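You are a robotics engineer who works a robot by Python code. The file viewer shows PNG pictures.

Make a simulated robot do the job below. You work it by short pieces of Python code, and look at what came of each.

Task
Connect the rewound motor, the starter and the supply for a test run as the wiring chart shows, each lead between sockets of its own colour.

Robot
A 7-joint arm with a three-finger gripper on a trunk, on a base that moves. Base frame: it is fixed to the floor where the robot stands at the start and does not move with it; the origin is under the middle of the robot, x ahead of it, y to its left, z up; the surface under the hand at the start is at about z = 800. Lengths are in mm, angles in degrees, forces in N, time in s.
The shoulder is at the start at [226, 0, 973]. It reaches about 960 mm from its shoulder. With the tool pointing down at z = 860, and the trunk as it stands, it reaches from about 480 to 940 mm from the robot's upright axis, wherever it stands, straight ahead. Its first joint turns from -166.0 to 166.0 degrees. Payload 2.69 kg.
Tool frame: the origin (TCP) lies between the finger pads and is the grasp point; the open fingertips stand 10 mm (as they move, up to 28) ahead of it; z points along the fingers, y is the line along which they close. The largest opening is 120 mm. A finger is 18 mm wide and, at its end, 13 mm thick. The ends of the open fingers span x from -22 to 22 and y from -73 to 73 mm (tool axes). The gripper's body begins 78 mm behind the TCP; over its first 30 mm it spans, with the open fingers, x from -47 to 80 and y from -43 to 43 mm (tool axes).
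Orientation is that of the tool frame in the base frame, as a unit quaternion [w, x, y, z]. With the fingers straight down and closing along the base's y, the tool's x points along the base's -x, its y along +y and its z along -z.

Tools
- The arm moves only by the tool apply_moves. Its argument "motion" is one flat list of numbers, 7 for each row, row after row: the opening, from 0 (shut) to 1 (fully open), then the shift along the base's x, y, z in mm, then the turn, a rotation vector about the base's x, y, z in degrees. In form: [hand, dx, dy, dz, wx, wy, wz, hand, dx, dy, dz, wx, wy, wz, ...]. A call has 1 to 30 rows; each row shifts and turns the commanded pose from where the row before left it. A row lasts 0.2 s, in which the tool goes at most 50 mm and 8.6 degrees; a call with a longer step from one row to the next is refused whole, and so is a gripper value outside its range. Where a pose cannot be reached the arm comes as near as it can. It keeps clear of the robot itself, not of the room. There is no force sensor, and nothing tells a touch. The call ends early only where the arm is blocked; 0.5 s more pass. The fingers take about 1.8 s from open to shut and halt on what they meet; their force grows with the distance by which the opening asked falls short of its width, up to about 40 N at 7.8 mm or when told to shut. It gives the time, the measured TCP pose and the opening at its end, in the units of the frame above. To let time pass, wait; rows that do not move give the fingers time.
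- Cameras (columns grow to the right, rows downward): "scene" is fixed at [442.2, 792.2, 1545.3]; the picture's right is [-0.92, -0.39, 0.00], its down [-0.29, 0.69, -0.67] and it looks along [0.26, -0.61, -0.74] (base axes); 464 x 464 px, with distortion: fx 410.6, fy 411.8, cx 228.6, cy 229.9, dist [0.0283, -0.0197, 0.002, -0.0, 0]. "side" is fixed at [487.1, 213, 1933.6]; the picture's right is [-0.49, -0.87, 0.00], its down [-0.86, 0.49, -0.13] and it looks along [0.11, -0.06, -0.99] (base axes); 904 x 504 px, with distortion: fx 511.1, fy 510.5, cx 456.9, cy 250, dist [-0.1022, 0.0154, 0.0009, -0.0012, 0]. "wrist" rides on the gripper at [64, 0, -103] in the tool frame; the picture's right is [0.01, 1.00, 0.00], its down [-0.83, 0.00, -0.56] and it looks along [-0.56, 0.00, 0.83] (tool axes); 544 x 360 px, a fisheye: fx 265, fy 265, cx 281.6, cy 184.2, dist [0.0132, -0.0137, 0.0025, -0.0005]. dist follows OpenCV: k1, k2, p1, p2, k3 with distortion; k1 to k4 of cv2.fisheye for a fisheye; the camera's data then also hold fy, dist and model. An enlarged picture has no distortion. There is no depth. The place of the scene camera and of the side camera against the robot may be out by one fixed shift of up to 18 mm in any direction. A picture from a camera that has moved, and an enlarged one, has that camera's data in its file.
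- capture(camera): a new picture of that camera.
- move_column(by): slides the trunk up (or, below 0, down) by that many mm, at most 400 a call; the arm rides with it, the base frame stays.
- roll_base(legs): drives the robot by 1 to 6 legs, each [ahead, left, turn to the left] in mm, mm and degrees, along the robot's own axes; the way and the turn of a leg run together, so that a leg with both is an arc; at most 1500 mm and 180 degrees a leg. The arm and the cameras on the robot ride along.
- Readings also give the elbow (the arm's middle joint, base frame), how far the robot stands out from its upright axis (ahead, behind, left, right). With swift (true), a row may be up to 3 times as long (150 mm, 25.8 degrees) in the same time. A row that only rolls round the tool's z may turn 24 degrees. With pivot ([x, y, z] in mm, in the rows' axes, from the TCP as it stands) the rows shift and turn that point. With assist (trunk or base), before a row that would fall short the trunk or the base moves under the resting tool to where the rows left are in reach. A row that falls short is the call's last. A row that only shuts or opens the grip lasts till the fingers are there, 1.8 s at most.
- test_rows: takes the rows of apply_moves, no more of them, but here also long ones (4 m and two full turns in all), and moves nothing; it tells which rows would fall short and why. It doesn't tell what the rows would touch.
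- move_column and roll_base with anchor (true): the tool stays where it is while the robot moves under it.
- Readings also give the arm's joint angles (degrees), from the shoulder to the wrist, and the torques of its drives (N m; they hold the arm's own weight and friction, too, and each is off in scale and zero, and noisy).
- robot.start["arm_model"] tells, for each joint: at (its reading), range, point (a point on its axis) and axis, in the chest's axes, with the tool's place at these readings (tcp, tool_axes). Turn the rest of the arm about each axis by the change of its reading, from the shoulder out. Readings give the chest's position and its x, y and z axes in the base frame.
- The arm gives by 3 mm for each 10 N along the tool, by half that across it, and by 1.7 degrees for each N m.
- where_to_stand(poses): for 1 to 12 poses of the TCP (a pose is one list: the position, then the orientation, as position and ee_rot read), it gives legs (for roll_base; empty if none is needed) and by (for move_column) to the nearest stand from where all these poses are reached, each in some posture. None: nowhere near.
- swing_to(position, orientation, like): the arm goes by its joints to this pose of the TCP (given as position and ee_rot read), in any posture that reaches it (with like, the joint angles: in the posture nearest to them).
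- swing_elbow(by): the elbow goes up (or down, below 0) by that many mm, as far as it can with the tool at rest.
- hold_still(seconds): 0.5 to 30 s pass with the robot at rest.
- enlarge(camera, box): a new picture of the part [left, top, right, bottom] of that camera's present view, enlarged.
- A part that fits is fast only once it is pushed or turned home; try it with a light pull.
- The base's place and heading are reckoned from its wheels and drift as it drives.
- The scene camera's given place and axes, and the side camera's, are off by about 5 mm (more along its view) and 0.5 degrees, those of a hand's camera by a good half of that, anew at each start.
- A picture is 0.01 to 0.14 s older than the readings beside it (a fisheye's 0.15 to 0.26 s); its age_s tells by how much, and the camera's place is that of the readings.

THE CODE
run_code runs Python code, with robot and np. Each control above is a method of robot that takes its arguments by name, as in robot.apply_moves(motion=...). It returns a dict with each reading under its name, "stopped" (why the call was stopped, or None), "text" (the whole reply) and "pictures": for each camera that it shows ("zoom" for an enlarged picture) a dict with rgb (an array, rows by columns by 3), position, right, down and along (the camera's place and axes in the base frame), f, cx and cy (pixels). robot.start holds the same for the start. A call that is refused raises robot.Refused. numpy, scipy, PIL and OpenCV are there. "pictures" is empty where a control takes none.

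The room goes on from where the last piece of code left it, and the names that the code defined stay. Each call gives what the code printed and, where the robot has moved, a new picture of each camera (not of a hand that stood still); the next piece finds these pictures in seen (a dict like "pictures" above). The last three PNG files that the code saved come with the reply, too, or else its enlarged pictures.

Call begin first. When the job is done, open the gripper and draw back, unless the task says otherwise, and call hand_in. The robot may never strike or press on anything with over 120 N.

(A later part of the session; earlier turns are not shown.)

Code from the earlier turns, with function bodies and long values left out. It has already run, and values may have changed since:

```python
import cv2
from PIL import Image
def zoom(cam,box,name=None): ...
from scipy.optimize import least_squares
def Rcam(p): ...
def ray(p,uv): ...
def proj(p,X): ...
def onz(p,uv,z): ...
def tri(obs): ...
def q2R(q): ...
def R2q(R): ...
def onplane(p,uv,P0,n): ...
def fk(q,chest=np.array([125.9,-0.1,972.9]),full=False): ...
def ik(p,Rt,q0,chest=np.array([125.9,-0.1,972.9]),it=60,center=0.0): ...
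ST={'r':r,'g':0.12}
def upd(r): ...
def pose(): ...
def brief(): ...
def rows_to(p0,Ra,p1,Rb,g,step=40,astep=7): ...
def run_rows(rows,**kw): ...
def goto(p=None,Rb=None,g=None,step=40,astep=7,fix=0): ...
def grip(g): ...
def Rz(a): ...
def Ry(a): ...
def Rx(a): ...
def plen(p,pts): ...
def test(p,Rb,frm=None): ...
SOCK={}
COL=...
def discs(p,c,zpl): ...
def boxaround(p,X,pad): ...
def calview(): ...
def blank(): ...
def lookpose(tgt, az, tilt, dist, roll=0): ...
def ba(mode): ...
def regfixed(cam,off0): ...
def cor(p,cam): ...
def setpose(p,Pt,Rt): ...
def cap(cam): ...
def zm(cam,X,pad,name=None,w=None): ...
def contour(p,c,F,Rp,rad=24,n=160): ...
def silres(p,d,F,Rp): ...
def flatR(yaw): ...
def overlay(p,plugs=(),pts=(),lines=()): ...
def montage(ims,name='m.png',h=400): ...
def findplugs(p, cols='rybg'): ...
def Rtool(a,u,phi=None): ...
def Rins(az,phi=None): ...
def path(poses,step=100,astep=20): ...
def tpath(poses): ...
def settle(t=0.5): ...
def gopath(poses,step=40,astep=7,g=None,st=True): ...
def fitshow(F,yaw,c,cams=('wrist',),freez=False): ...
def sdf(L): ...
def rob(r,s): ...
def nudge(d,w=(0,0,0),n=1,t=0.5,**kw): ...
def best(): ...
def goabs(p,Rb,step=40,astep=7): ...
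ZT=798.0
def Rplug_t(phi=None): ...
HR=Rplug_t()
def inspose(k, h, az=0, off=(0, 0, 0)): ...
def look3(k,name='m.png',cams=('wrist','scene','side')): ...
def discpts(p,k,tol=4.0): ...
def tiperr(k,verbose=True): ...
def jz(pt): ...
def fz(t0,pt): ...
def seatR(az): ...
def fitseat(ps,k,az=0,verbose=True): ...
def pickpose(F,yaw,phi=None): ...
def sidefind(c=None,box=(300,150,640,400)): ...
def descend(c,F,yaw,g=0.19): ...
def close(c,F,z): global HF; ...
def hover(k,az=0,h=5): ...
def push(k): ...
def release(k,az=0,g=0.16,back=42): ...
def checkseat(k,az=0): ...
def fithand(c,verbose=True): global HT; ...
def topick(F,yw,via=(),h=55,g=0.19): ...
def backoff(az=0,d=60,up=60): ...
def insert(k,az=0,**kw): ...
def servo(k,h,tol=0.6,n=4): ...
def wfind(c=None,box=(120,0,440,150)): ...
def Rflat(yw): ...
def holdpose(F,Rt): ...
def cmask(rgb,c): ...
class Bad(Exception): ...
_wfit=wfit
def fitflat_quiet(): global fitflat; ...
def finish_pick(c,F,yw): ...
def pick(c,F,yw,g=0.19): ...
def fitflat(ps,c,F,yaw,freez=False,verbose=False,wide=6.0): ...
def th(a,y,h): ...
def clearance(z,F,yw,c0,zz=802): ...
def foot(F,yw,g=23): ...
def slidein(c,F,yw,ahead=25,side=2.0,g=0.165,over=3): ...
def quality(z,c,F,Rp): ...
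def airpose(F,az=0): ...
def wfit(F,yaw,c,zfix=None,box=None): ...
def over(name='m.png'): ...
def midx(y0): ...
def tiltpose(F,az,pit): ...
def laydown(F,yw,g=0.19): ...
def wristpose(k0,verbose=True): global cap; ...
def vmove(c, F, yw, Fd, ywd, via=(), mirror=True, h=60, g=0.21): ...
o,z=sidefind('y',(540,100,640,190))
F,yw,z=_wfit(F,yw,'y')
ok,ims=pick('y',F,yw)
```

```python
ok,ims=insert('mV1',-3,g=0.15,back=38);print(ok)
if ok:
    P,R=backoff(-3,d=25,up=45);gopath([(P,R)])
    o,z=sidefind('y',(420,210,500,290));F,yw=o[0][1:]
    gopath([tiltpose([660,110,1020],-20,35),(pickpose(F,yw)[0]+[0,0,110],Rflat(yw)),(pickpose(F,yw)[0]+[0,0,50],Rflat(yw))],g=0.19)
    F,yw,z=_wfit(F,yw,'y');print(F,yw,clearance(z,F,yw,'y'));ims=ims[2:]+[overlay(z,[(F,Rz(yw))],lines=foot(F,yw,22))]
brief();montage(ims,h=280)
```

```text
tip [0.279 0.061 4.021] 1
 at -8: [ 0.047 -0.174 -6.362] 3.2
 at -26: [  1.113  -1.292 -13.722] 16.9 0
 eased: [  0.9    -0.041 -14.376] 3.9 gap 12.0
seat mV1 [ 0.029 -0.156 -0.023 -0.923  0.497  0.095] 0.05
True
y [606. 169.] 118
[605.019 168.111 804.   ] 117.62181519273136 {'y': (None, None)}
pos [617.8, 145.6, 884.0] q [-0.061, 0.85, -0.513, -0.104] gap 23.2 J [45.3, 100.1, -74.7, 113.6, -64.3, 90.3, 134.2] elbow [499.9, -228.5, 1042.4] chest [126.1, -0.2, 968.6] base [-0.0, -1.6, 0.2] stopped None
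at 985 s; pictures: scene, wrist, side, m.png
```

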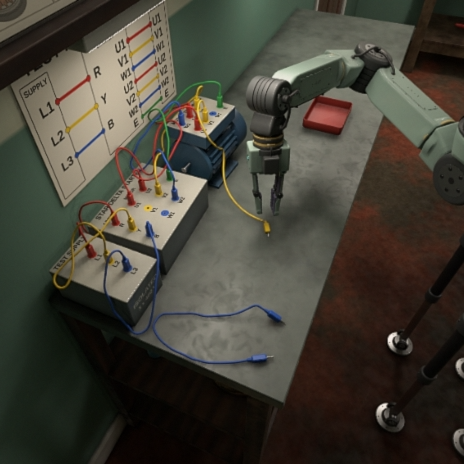

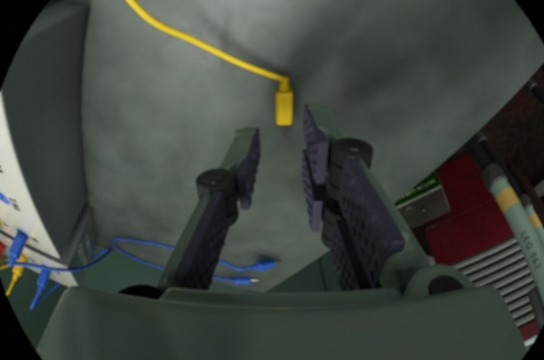

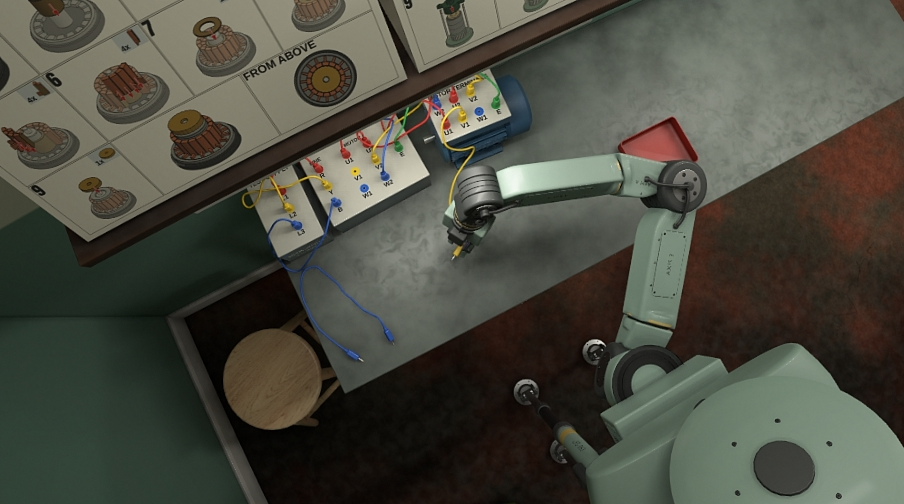

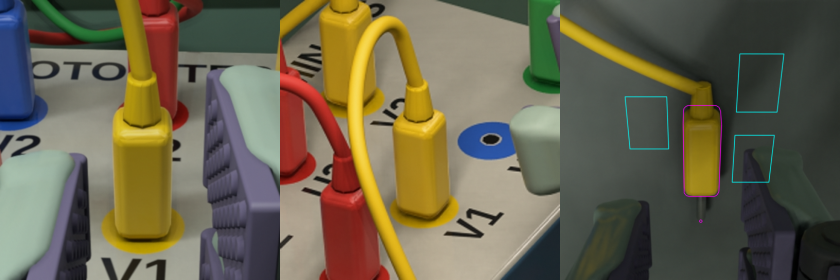

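```python
ok,ims=pick('y',F,yw);print(ok)
if ok:
    ps_=[tiltpose([615,170,900],-45,8),tiltpose([660,200,1060],0,55),tiltpose([720,250,1170],5,90),airpose([810,310,1140]),airpose([885,300,1090],-3),airpose([875,278,1010],-4),inspose('sV1',32,-4,(3,2,0))]
    gopath(ps_,step=13,astep=6)
brief();over()
```

```text
plug [605.237 168.64  804.   ] 117.7
  da 0.9 dy -0.1 z 832.5
gap 11.9
hand [ 0.833 -0.108  0.201] [-22.567  -0.208  34.954] a 30.35 0.16
True
pos [831.1, 275.5, 966.0] q [0.022, 0.789, -0.031, 0.613] gap 11.9 J [16.6, 103.8, -92.3, 108.0, -152.7, 93.0, 97.5] elbow [570.7, -64.5, 1059.8] chest [126.4, 0.2, 971.5] base [-0.0, -1.6, 0.2] stopped None
at 1005 s; pictures: scene, wrist, side, m.png
```

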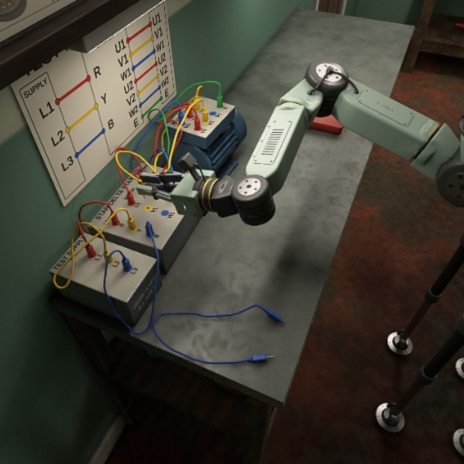

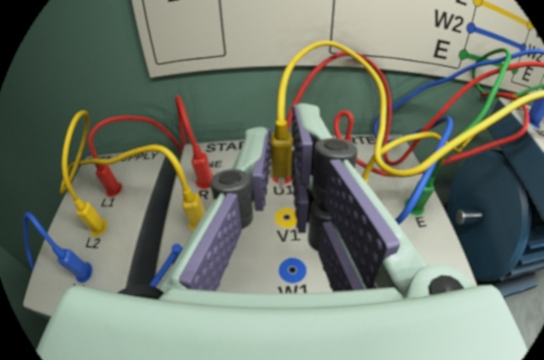

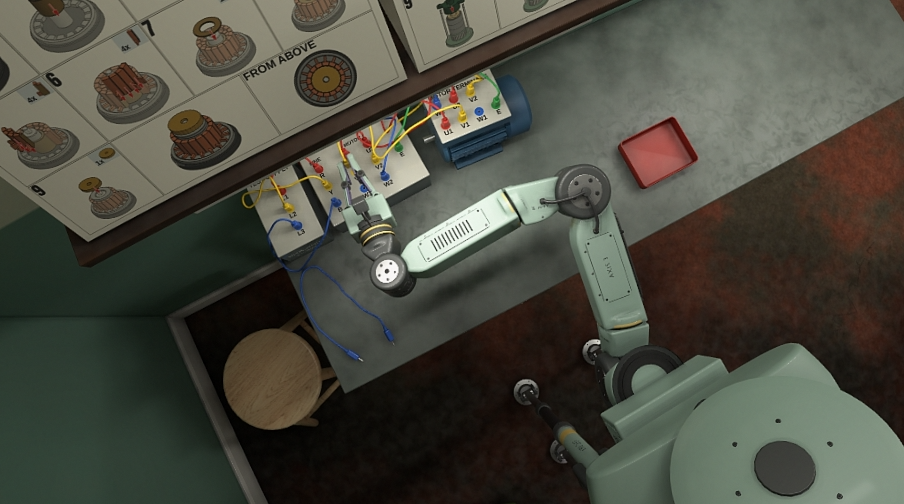

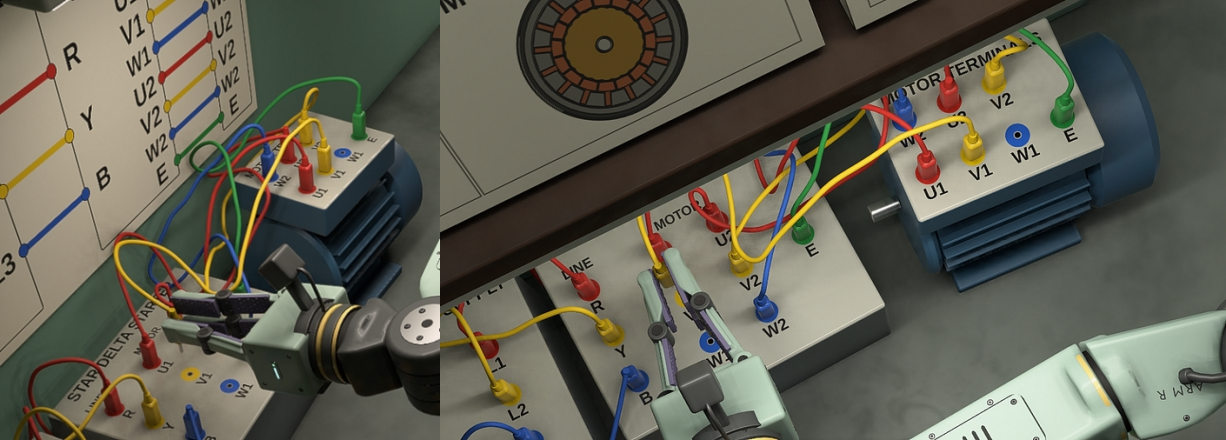

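```python
ok,ims=insert('sV1',-4,g=0.15,back=50);print(ok)
if ok:
    P,R=backoff(-4,d=45,up=50);gopath([(P,R)])
    o,z=sidefind('b',(330,300,420,380))
    F=np.array([510,379,804.]);yw=-177
    gopath([(pickpose(F,yw)[0]+[0,0,130],Rflat(yw)),(pickpose(F,yw)[0]+[0,20,60],Rflat(yw))],g=0.19)
    ims=ims[2:]+[zoom('wrist',(170,20,390,170))['rgb'],zm('scene',[[510,379,804],[550,379,804],[514,464,804]],12)['rgb']]
brief();montage(ims,h=330)
```

```text
tip [0.2   0.312 5.172] 2
 at -8: [ 0.579 -0.052 -7.27 ] 2.6
 at -26: [  0.406   0.008 -13.923] 17.4 1
 eased: [  0.654  -0.005 -14.507] 3.7 gap 11.9
seat sV1 [ 0.108 -0.095 -0.027 -3.354  0.144  0.085] 0.11
True
b [509. 379.] -178
b [511. 463.] -150
pos [541.0, 402.3, 893.9] q [0.002, 0.992, 0.024, -0.12] gap 22.9 J [-2.3, 103.4, -81.7, 87.5, -62.8, 98.7, 91.1] elbow [572.0, 49.1, 1060.8] chest [127.2, 0.5, 971.5] base [-0.0, -1.6, 0.2] stopped None
at 1026 s; pictures: scene, wrist, side, m.png
```

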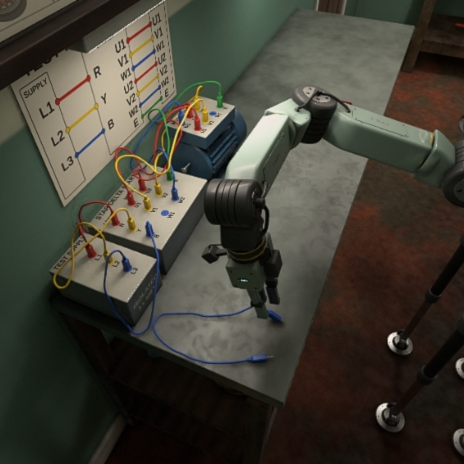

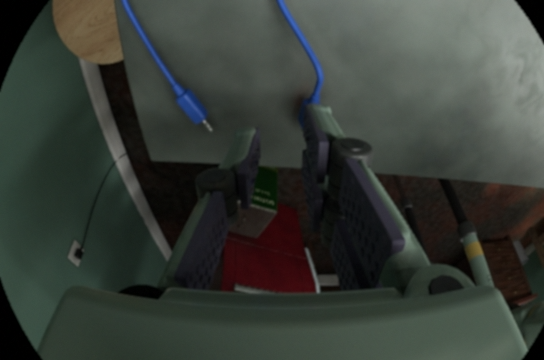

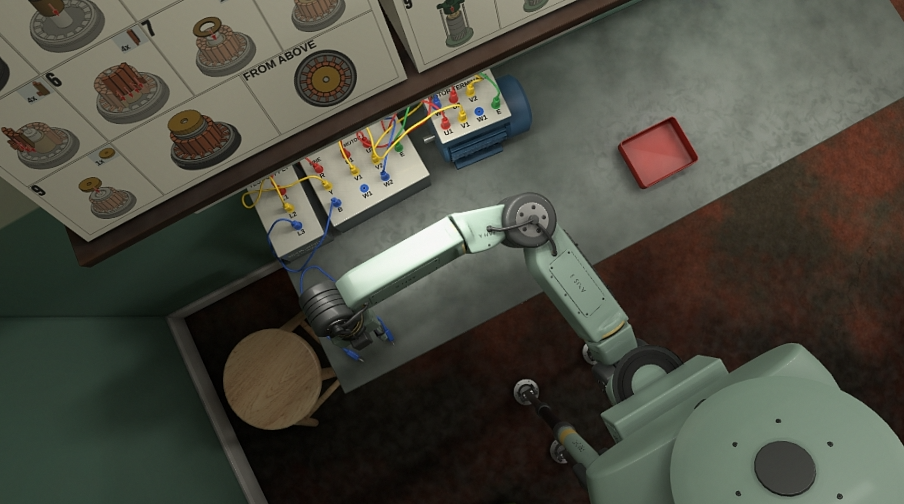

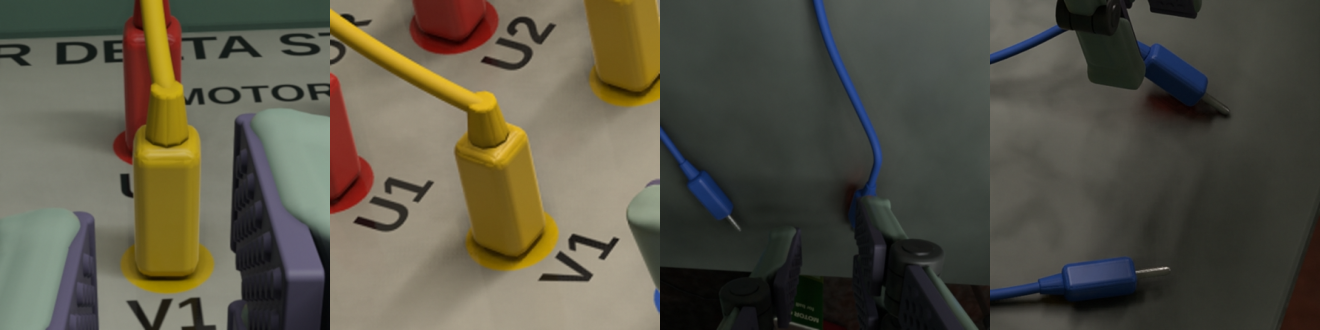

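```python
F=np.array([509,379,808.]);vs=[]
for dp in([0,0,55],[0,-65,50],[-35,60,50]):
    gopath([(pickpose(F,-177)[0]+dp,Rflat(-177))],g=0.35);w=cap('wrist')
    vs.append(setpose(zoom('wrist',boxaround(w,[F+[-14,0,-6],F+[40,0,18]],26)),w['P'],w['R']))
gopath([(pickpose(F,-177)[0]+[30,-40,110],Rflat(-177))])
vs.append(zm('scene',[F+[-14,0,-6],F+[40,0,18]],8))
def FRt(x):
    Rp=Rz(x[2])@Ry(x[3])@Rx(x[4]);tip=np.array([x[0],x[1],ZT+2.0+x[5]]);return tip-12.5*Rp[:,0],Rp
x=np.r_[497,378,-177,25,0,0,np.zeros(12)]
for lim,fs in[(7,2),(3,0.7),(2,0.3)]:
    Fp,Rp=FRt(x);ds=[]
    for q,o_ in zip(vs,x[6:].reshape(-1,3)):
        d=contour(q,'b',Fp+o_,Rp,24,150);r_,L=silres(q,d,Fp+o_,Rp);ds.append(d[(L[:,0]>-35)&(r_<lim)])
    def f(x):
        Fp,Rp=FRt(x);o_=x[6:].reshape(-1,3)
        return np.concatenate([rob(silres(q,d,Fp+oo,Rp)[0],fs) for q,d,oo in zip(vs,ds,o_)]+[o_[:3].ravel()*0.8,o_[3]*0.25,[x[5]*0.8]])
    s=least_squares(f,x);x=s.x
Fp,Rp=FRt(x);print(x,Fp,np.median(np.abs(s.fun)))
montage([overlay(q,[(Fp+oo,Rp)]) for q,oo in zip(vs,x[6:].reshape(-1,3))],h=320)
```

```text
[ 496.841  380.859 -183.366   25.912  -22.367   -1.781   -0.123   -0.467   -0.465    0.226    0.493   -0.455   -0.257    0.14    -0.615    1.576   -1.704   -2.515] [508.065 380.199 803.681] 0.1230282134691702
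at 1032 s; pictures: scene, wrist, side, m.png
```

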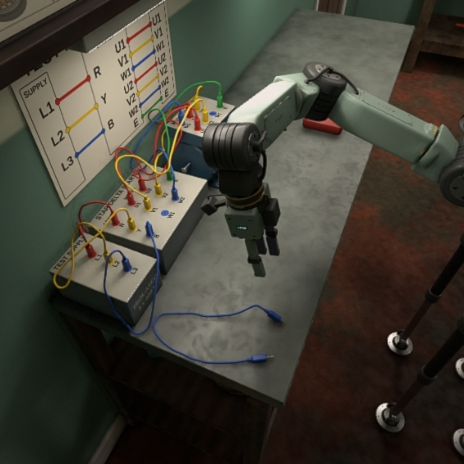

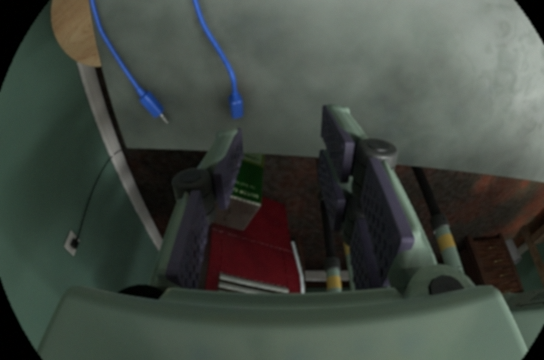

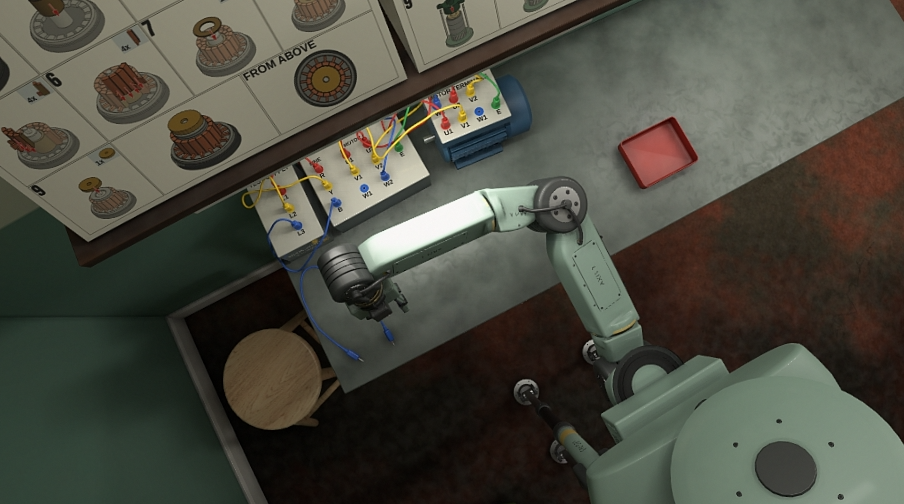

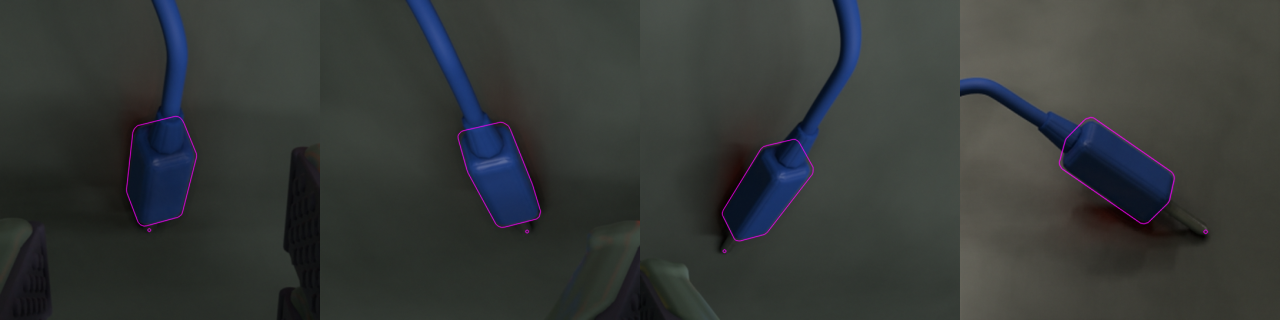

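```python
B=Rplug_t();HFn=B[:,0]*29.2-B[:,2]*28.3
Rg=Rz(x[2])@Ry(x[3]-1)@Rx(-19);Rt=Rg@B.T;Fg=Fp+[0,0,0.8];pg=Fg-Rt@HFn
print(pg,tpath([(pg-Rt[:,2]*50,Rt),(pg,Rt)]))
gopath([(pg-Rt[:,2]*70,Rt),(pg-Rt[:,2]*30,Rt)],g=0.19,step=20);goabs(pg-Rt[:,2]*12,Rt,step=6)
def wfit3(F0,Rp0,c,zc):
    w=cap('wrist');z=setpose(zoom('wrist',(235,85,330,200)),w['P'],w['R']);y=np.zeros(2)
    for lim,fs in[(5,1.5),(2,0.3)]:
        d=contour(z,c,F0+np.r_[y,0],Rp0,23,200);r_,L=silres(z,d,F0+np.r_[y,0],Rp0);d=d[(L[:,0]>-34)&(r_<lim)]
        y=least_squares(lambda y:rob(silres(z,d,F0+np.r_[y,0],Rp0)[0],fs),y).x
    return F0+np.r_[y,0],z
Fg,z=wfit3(Fg,Rp,'b',0);print(Fg);pg=Fg-Rt@HFn;goabs(pg,Rt,step=4)
Fg,z=wfit3(Fg,Rp,'b',0);print(Fg,((Fg-z['P'])@z['R'])@B)
montage([overlay(z,[(Fg,Rp)]),zm('scene',[Fg+[-14,0,-6],Fg+[40,0,25]],10)['rgb'],zm('side',[Fg+[-14,0,-6],Fg+[40,0,25]],10)['rgb'][:,200:704]],h=380)
```

```text
[522.71  370.108 841.049] every row is in reach
[509.466 381.855 804.481]
[508.692 382.125 804.481] [ 29.291   1.522 -29.535]
at 1038 s; pictures: scene, wrist, side, m.png
```

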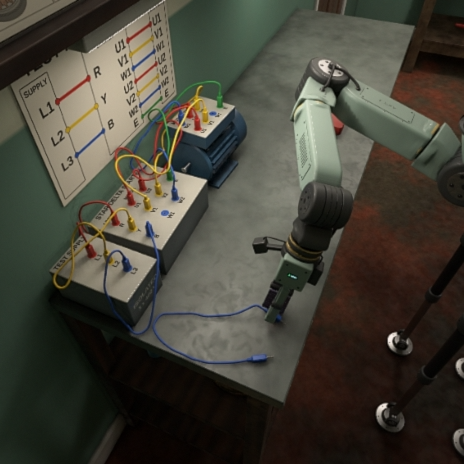

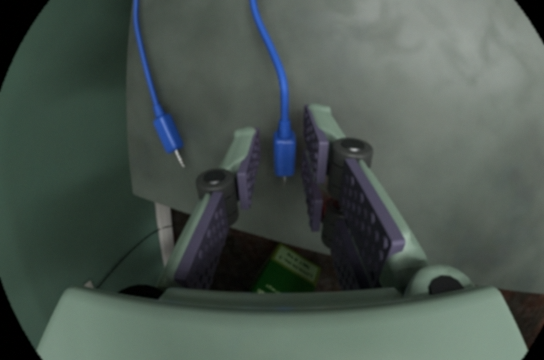

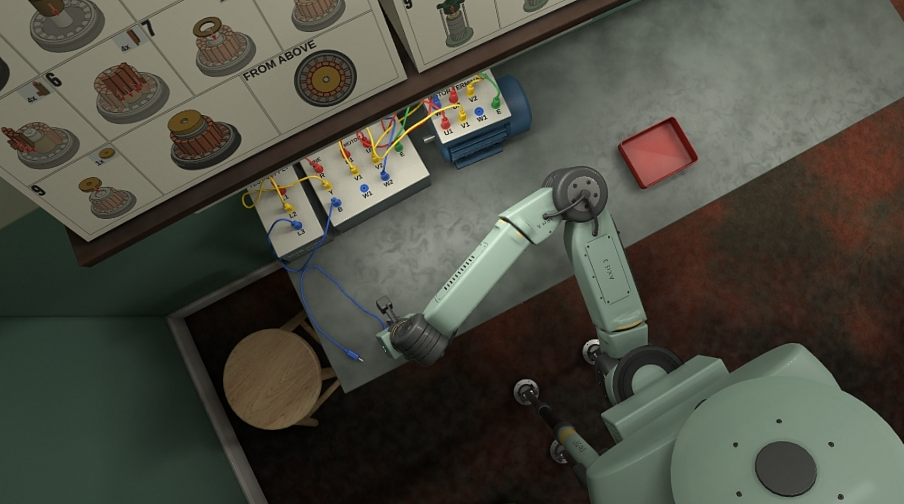

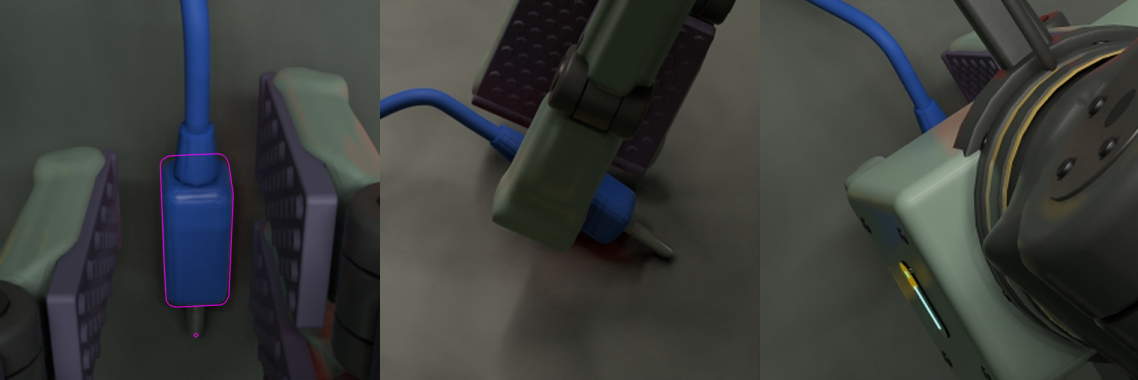

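```python
nudge(Rt@(np.array([0,1.2,0])-B[:,2]*1.0))
Fg,z=wfit3(Fg,Rp,'b',0);t=(Fg-z['P'])@z['R'];print(t@B)
HF=t;grip(0);settle();nudge([0,0,30],n=3);print('gap',ST['r']['finger_gap']);i0=fithand('b')
ok=11<ST['r']['finger_gap']<13
if ok:
    ps_=[tiltpose([530,330,900],0,20),tiltpose([600,180,980],5,50),airpose([700,30,1060]),inspose('mW1',60,-3,(-30,-8,0)),inspose('mW1',32,-3)]
    gopath(ps_,step=15,astep=6)
    w=wristpose('mW1');F=w['P']+w['R']@HF;Rp=w['R']@HR
    a=setpose(zoom('wrist',[245,105,320,215]),w['P'],w['R']);b=zm('scene',[F+30*Rp[:,0],F-40*Rp[:,0]],7)
    montage([i0,overlay(a,[(F,Rp)],[SOCK['mW1']]),overlay(b,[(F,Rp)],[SOCK['mW1']])],h=440)
brief()
```

```text
[ 28.68   -0.14  -27.695]
gap 11.9
hand [ 0.043 -0.058  0.141] [-21.169  -0.158  33.82 ] a 28.72 0.13
pnp ['mW1'] d [-0.196  0.049 -0.143] [0.002 0.007 0.   ] rms 0.08
pos [786.3, -1.1, 1047.8] q [0.018, 0.788, -0.018, 0.615] gap 11.9 J [64.4, 95.1, -68.6, 131.8, -143.9, 77.3, 73.3] elbow [410.1, -308.2, 1019.8] chest [126.0, -0.1, 973.8] base [-0.0, -1.6, 0.2] stopped None
at 1051 s; pictures: scene, wrist, side, m.png
```

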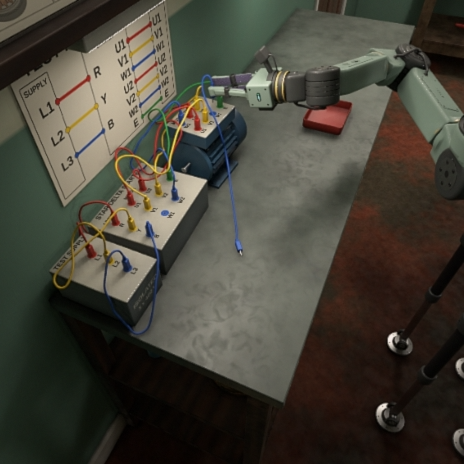

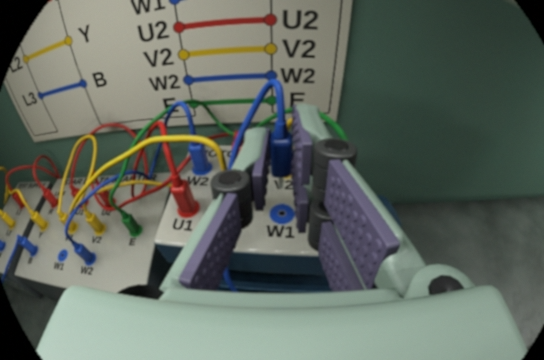

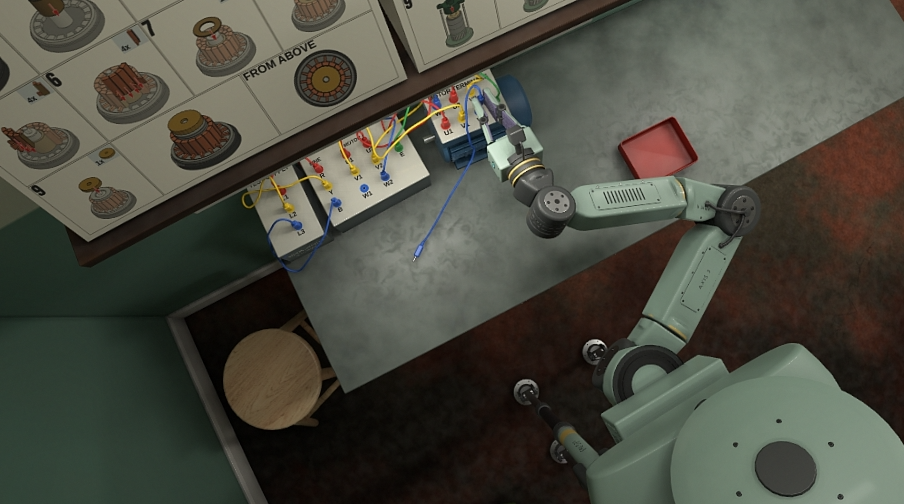

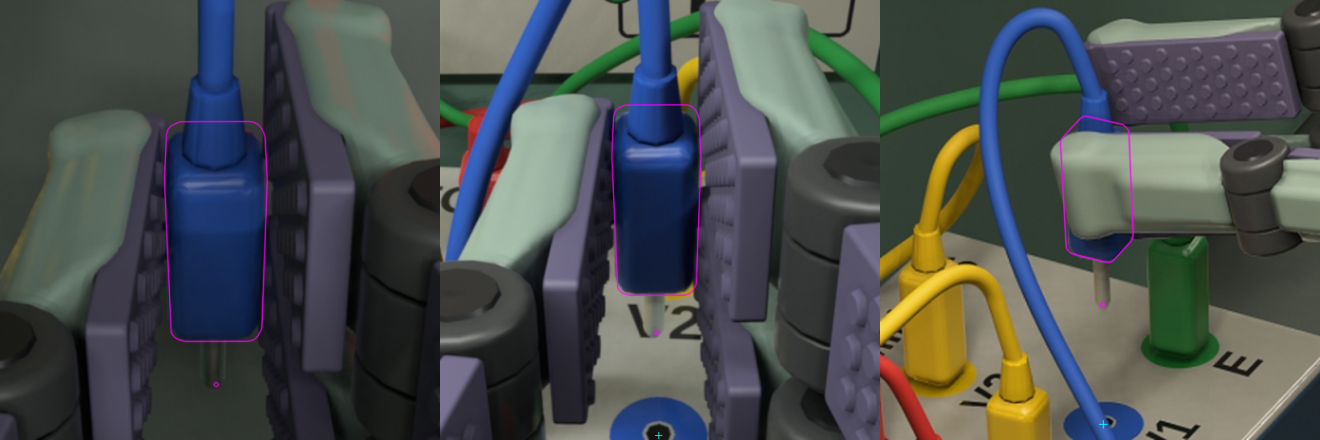

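```python
ok,ims=insert('mW1',-3,g=0.15,back=38);print(ok)
if ok:
    P,R=backoff(-3,d=22,up=60);gopath([(P,R)]);upd(robot.swing_elbow(by=60));settle()
    o,z=sidefind('b',(385,215,455,285));F,yw=[x for x in o if x[1][0]<740][0][1:]
    gopath([tiltpose([680,120,1060],-15,45),(pickpose(F,yw)[0]+[0,0,120],Rflat(yw)),(pickpose(F,yw)[0]+[0,0,50],Rflat(yw))],g=0.19)
    F,yw,z=_wfit(F,yw,'b');print(F,yw,quality(z,'b',F,Rz(yw)),clearance(z,F,yw,'b'));ims=ims[2:]+[overlay(z,[(F,Rz(yw))],lines=foot(F,yw,22)),zm('scene',[F,F-40*Rz(yw)[:,0]],12)['rgb']]
brief();montage(ims,h=280)
```

```text
tip [0.167 0.147 6.179] 1
 at -8: [-0.095 -0.342 -7.056] 2.5
 at -26: [  0.989  -1.545 -13.824] 20.2 0
 eased: [  0.325  -1.117 -13.86 ] 4.0 gap 11.9
seat mW1 [ 0.494 -0.48  -0.34  -1.731  0.944  0.622] 0.1
True
b [646. 245.] 124
[645.438 246.216 804.   ] 124.56471170141741 (np.float64(1.0), np.int64(31)) {'b': (None, None)}
pos [661.0, 221.1, 883.4] q [-0.056, 0.877, -0.464, -0.108] gap 23.3 J [31.1, 101.7, -80.4, 100.1, -65.4, 88.7, 127.3] elbow [542.9, -155.2, 1058.5] chest [126.5, -0.5, 978.9] base [-0.0, -1.6, 0.2] stopped None
at 1072 s; pictures: scene, wrist, side, m.png
```

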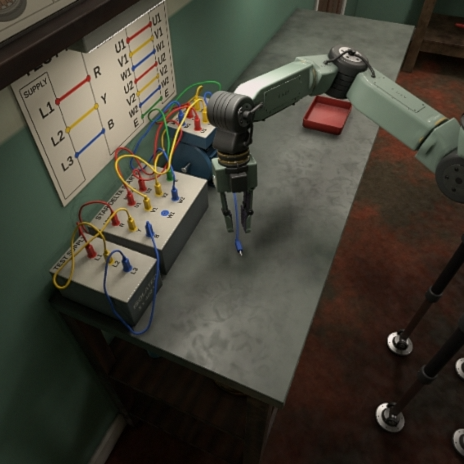

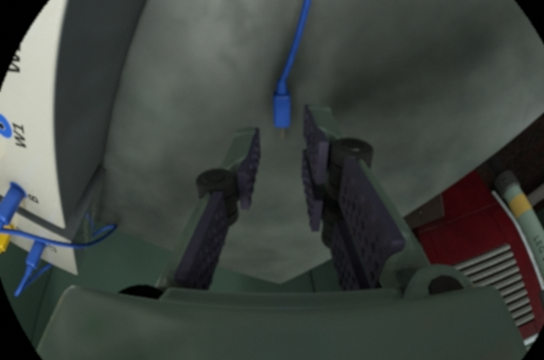

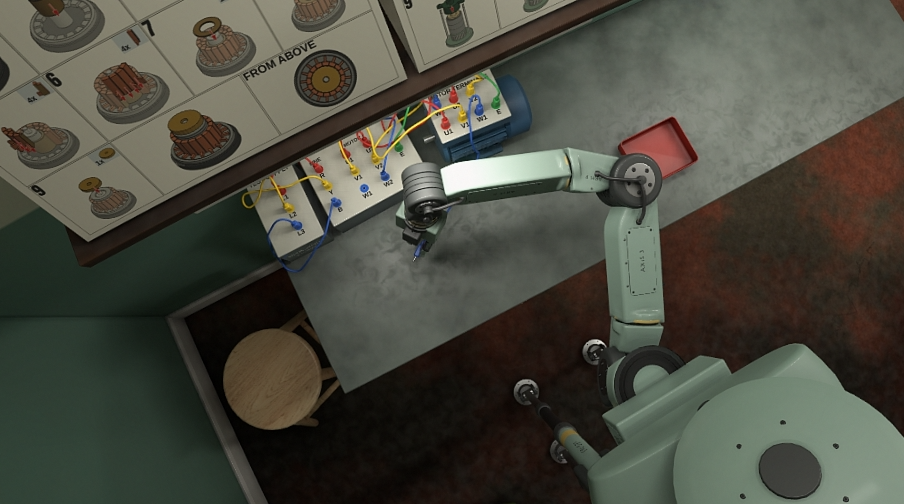

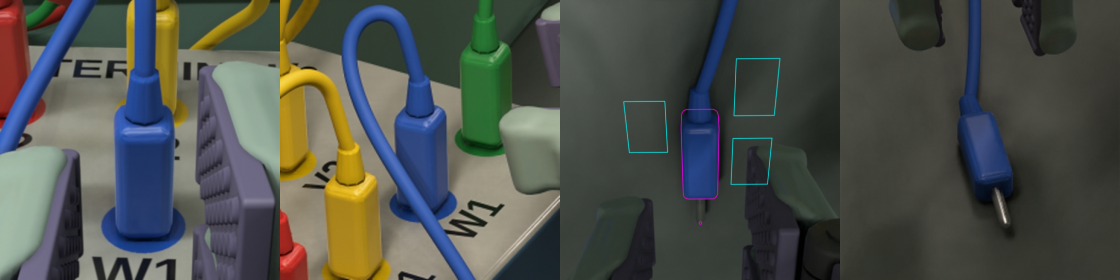

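```python
ok,ims=pick('b',F,yw);print(ok)
if ok:
    ps_=[tiltpose([655,235,900],-40,8),tiltpose([700,220,1040],0,55),airpose([780,250,1090]),airpose([820,280,1030],-4),inspose('sW1',32,-4,(2,2,0))]
    gopath(ps_,step=13,astep=6)
brief();over()
```

```text
plug [645.651 246.139 804.   ] 124.6
  da -0.2 dy -0.6 z 832.3
gap 12.0
hand [ 1.076 -0.084  0.197] [-21.633  -0.184  34.929] a 29.44 0.15
True
off [ 2.828  0.089 -3.138]
pos [790.1, 273.4, 959.8] q [0.02, 0.787, -0.027, 0.616] gap 12.0 J [17.1, 106.7, -94.2, 115.3, -150.8, 97.2, 103.0] elbow [567.9, -65.4, 1073.5] chest [126.0, 0.2, 974.9] base [-0.0, -1.6, 0.2] stopped None
at 1088 s; pictures: scene, wrist, side, m.png
```

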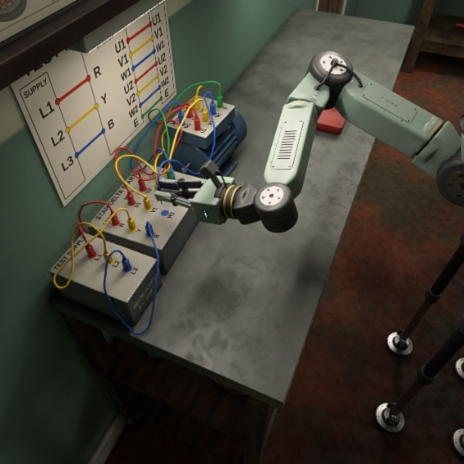

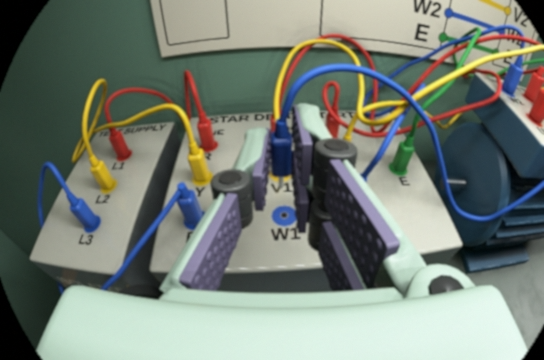

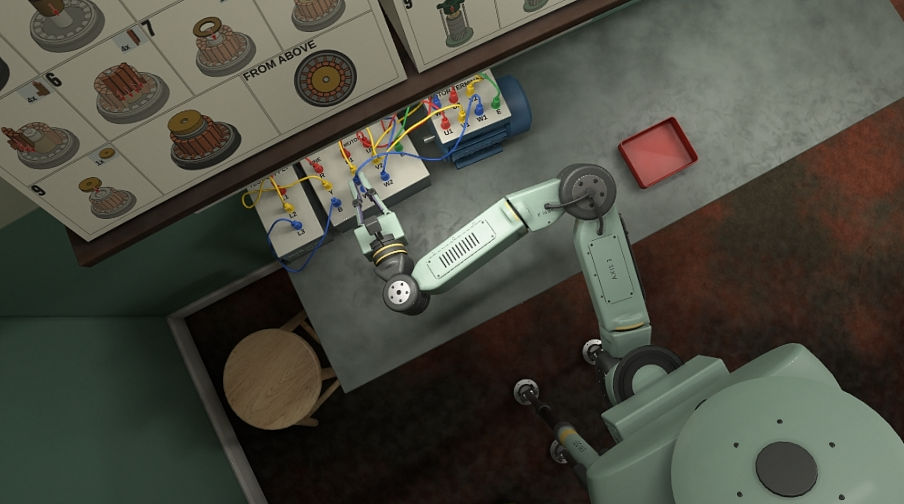

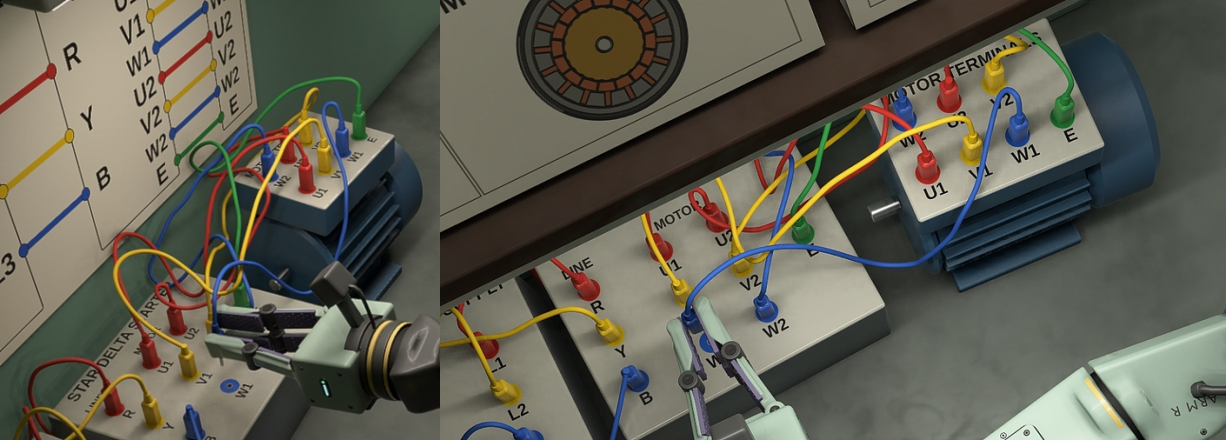

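```python
ok,ims=insert('sW1',-4,g=0.15,back=45);print(ok)
if ok:
    P,R=backoff(-4,d=30,up=60);gopath([(P,R)])
brief();montage(ims,h=280)
```

```text
tip [-0.226 -0.759  4.939] 1
 at -8: [ 0.04  -0.039 -5.868] 2.4
 at -26: [  0.7    -0.328 -13.207] 17.6 0
 eased: [  0.084   0.45  -13.936] 4.6 gap 12.0
seat sW1 [-0.002 -0.075 -0.45  -4.322  0.245  0.11 ] 0.21
True
pos [712.3, 276.5, 989.7] q [0.019, 0.788, -0.027, 0.615] gap 18.0 J [15.9, 112.2, -89.3, 124.7, -142.3, 106.7, 107.5] elbow [556.8, -56.8, 1111.4] chest [126.9, -0.2, 974.7] base [-0.0, -1.6, 0.2] stopped None
at 1104 s; pictures: scene, wrist, side, m.png
```

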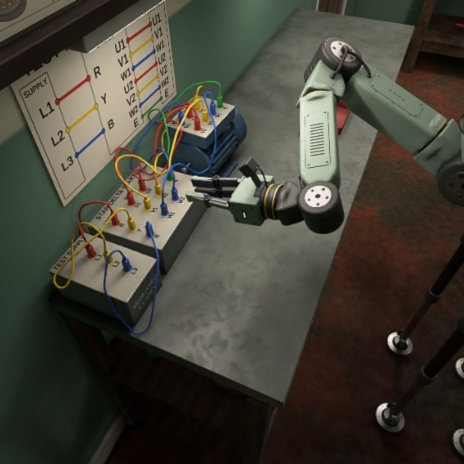

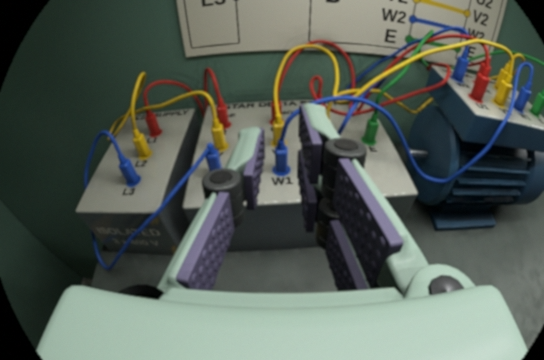

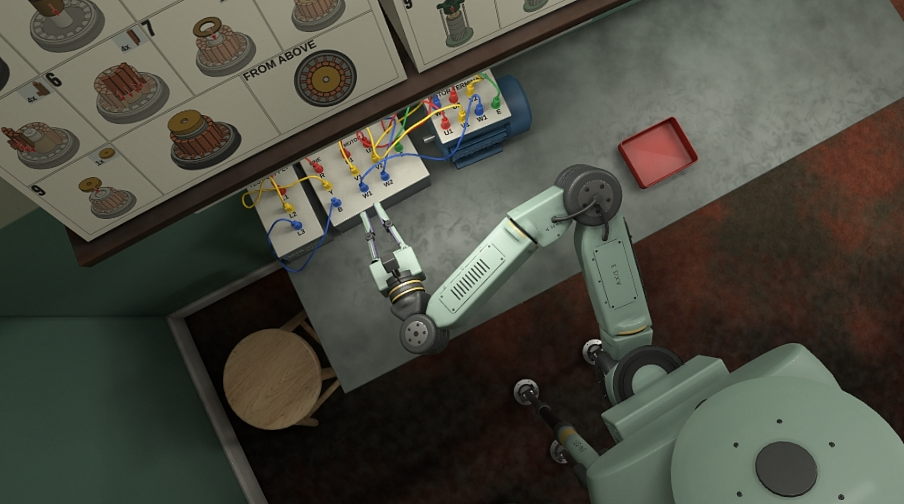

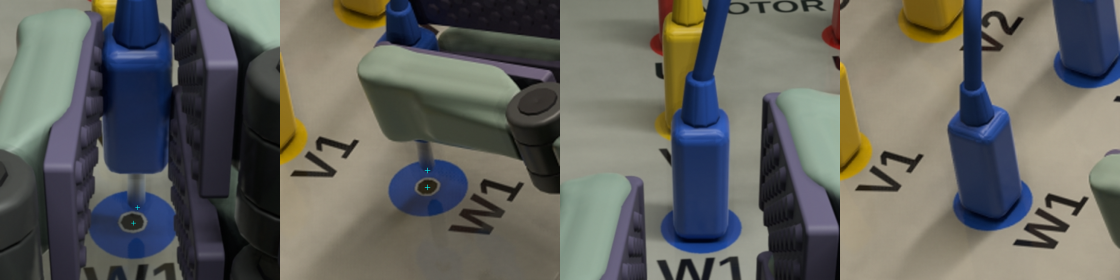

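```python
gopath([tiltpose([640,150,1040],0,45),(np.array([560,-20,1080.]),Rflat(180))],g=0.19);grip(1.0);settle(3);brief()
tiles=[];AZ={k:(-3 if k[0]=='m' else 0) for k in SOCK}
for k in SOCK:
    b=zm('scene',[SOCK[k],SOCK[k]+[0,0,38]],6)
    Rp=seatR(AZ[k]);x=np.zeros(2)
    for lim in(3.0,1.5):
        d=contour(b,COL[k],SOCK[k]+[0,0,x[0]],seatR(AZ[k]+x[1]),22,300);r_,L=silres(b,d,SOCK[k]+[0,0,x[0]],seatR(AZ[k]+x[1]));d=d[(L[:,0]>-31)&(L[:,0]<-12)&(np.abs(r_)<lim)]
        x=least_squares(lambda x:np.r_[rob(silres(b,d,SOCK[k]+[0,0,x[0]],seatR(AZ[k]+x[1]))[0],0.3),x[1]*0.02,x[0]*0.05],x).x
    print(k,x.round(1),end='; ')
    im=cv2.resize(overlay(b,[(SOCK[k],seatR(AZ[k]+x[1]))]),(260,260),interpolation=cv2.INTER_AREA);cv2.putText(im,k,(4,20),0,0.7,(255,255,255),2);tiles.append(im)
Image.fromarray(np.concatenate([np.concatenate(tiles[i:i+5],1) for i in range(0,20,5)],0)).save('m.png')
```

```text
pos [560.1, -21.4, 1080.1] q [0.001, 0.993, -0.002, -0.12] gap 120.0 J [66.7, 123.3, -62.0, 100.5, -39.0, 115.6, 52.7] elbow [372.4, -255.2, 1187.3] chest [126.6, 0.2, 972.6] base [-0.0, -1.6, 0.2] stopped None
L1 [-0.7 18.4]; L2 [0. 9.]; L3 [-1.1 23. ]; R [ -0.6 -15.6]; Y [-0.2 13.9]; B [-1.  16.9]; sU1 [-0.2 10.7]; sV1 [-0.3  9.7]; sW1 [-1.8 35.1]; sU2 [ 0.7 10.9]; sV2 [0.3 3.9]; sW2 [-1.6 31.6]; sE [ -1.9 -23.6]; mW2 [-0.4 16.3]; mU2 [ 0.6 -1.6]; mV2 [0.6 0.9]; mU1 [0.2 5. ]; mV1 [0.2 4.4]; mW1 [-0.1 12. ]; mE [-0.4 12.6];
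at 1113 s; pictures: scene, wrist, side, m.png
```

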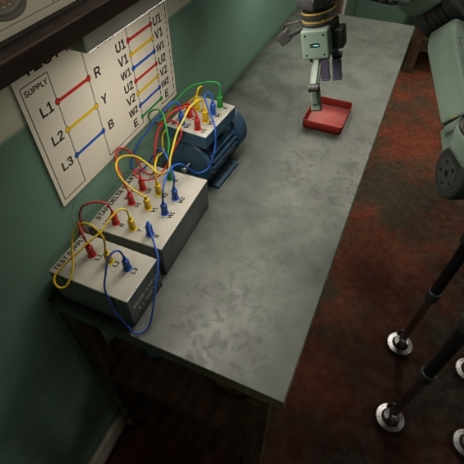

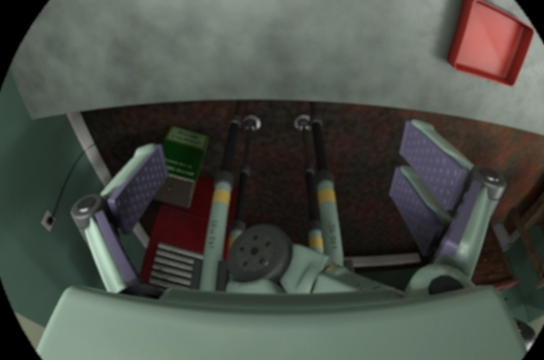

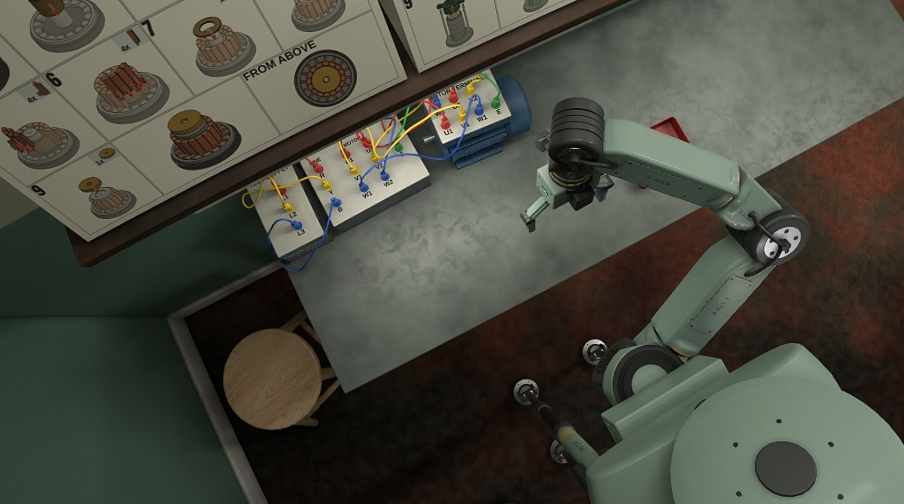

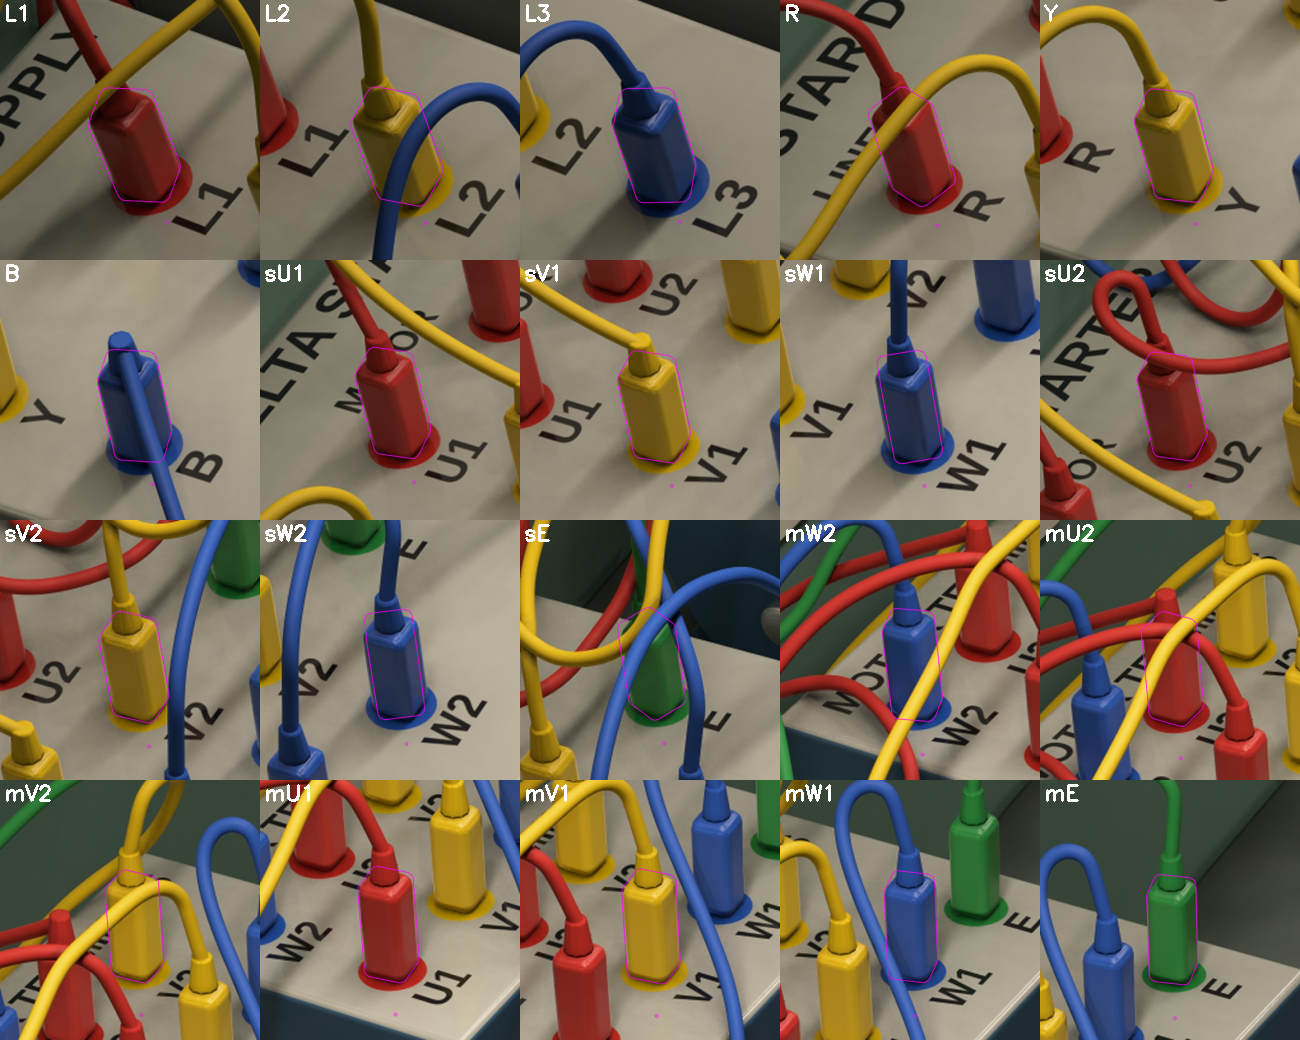

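```python
from PIL import Image
r = robot.hold_still(seconds=1.0)
print(r['text'][:700])
for cam in ('scene','side','wrist'):
    p = robot.capture(camera=cam)['pictures'][cam]
    im = Image.fromarray(np.asarray(p['rgb']).astype('uint8'))
    im = im.resize((im.width*2, im.height*2), Image.LANCZOS)
    im.save(f'final_{cam}.png')
```

```text
time_s: 1113.6
position: [560.1, -21.5, 1080.1]
ee_rot: [0.001, 0.993, -0.002, -0.12]
finger_gap: 120.0
joint angles: [66.7, 123.3, -62.0, 100.5, -39.0, 115.6, 52.7]
joint torques: [-0.87, 7.9, 6.26, -3.62, 0.26, 0.28, 0.04]
elbow: [372.4, -255.2, 1187.3]
trunk travel left (down, up): [-550.0, 63.0]
robot x, y, heading: [-0.0, -1.6, 0.2]
stands out: [673.0, 306.0, 306.0, 331.0]
chest position: [126.6, 0.2, 972.6]
chest axes: [[1.0, 0.0, 0.0], [0.0, 1.0, 0.0], [0.0, 0.0, 1.0]]
at 1114 s; pictures: scene, wrist, side, final_scene.png, final_side.png, final_wrist.png
```

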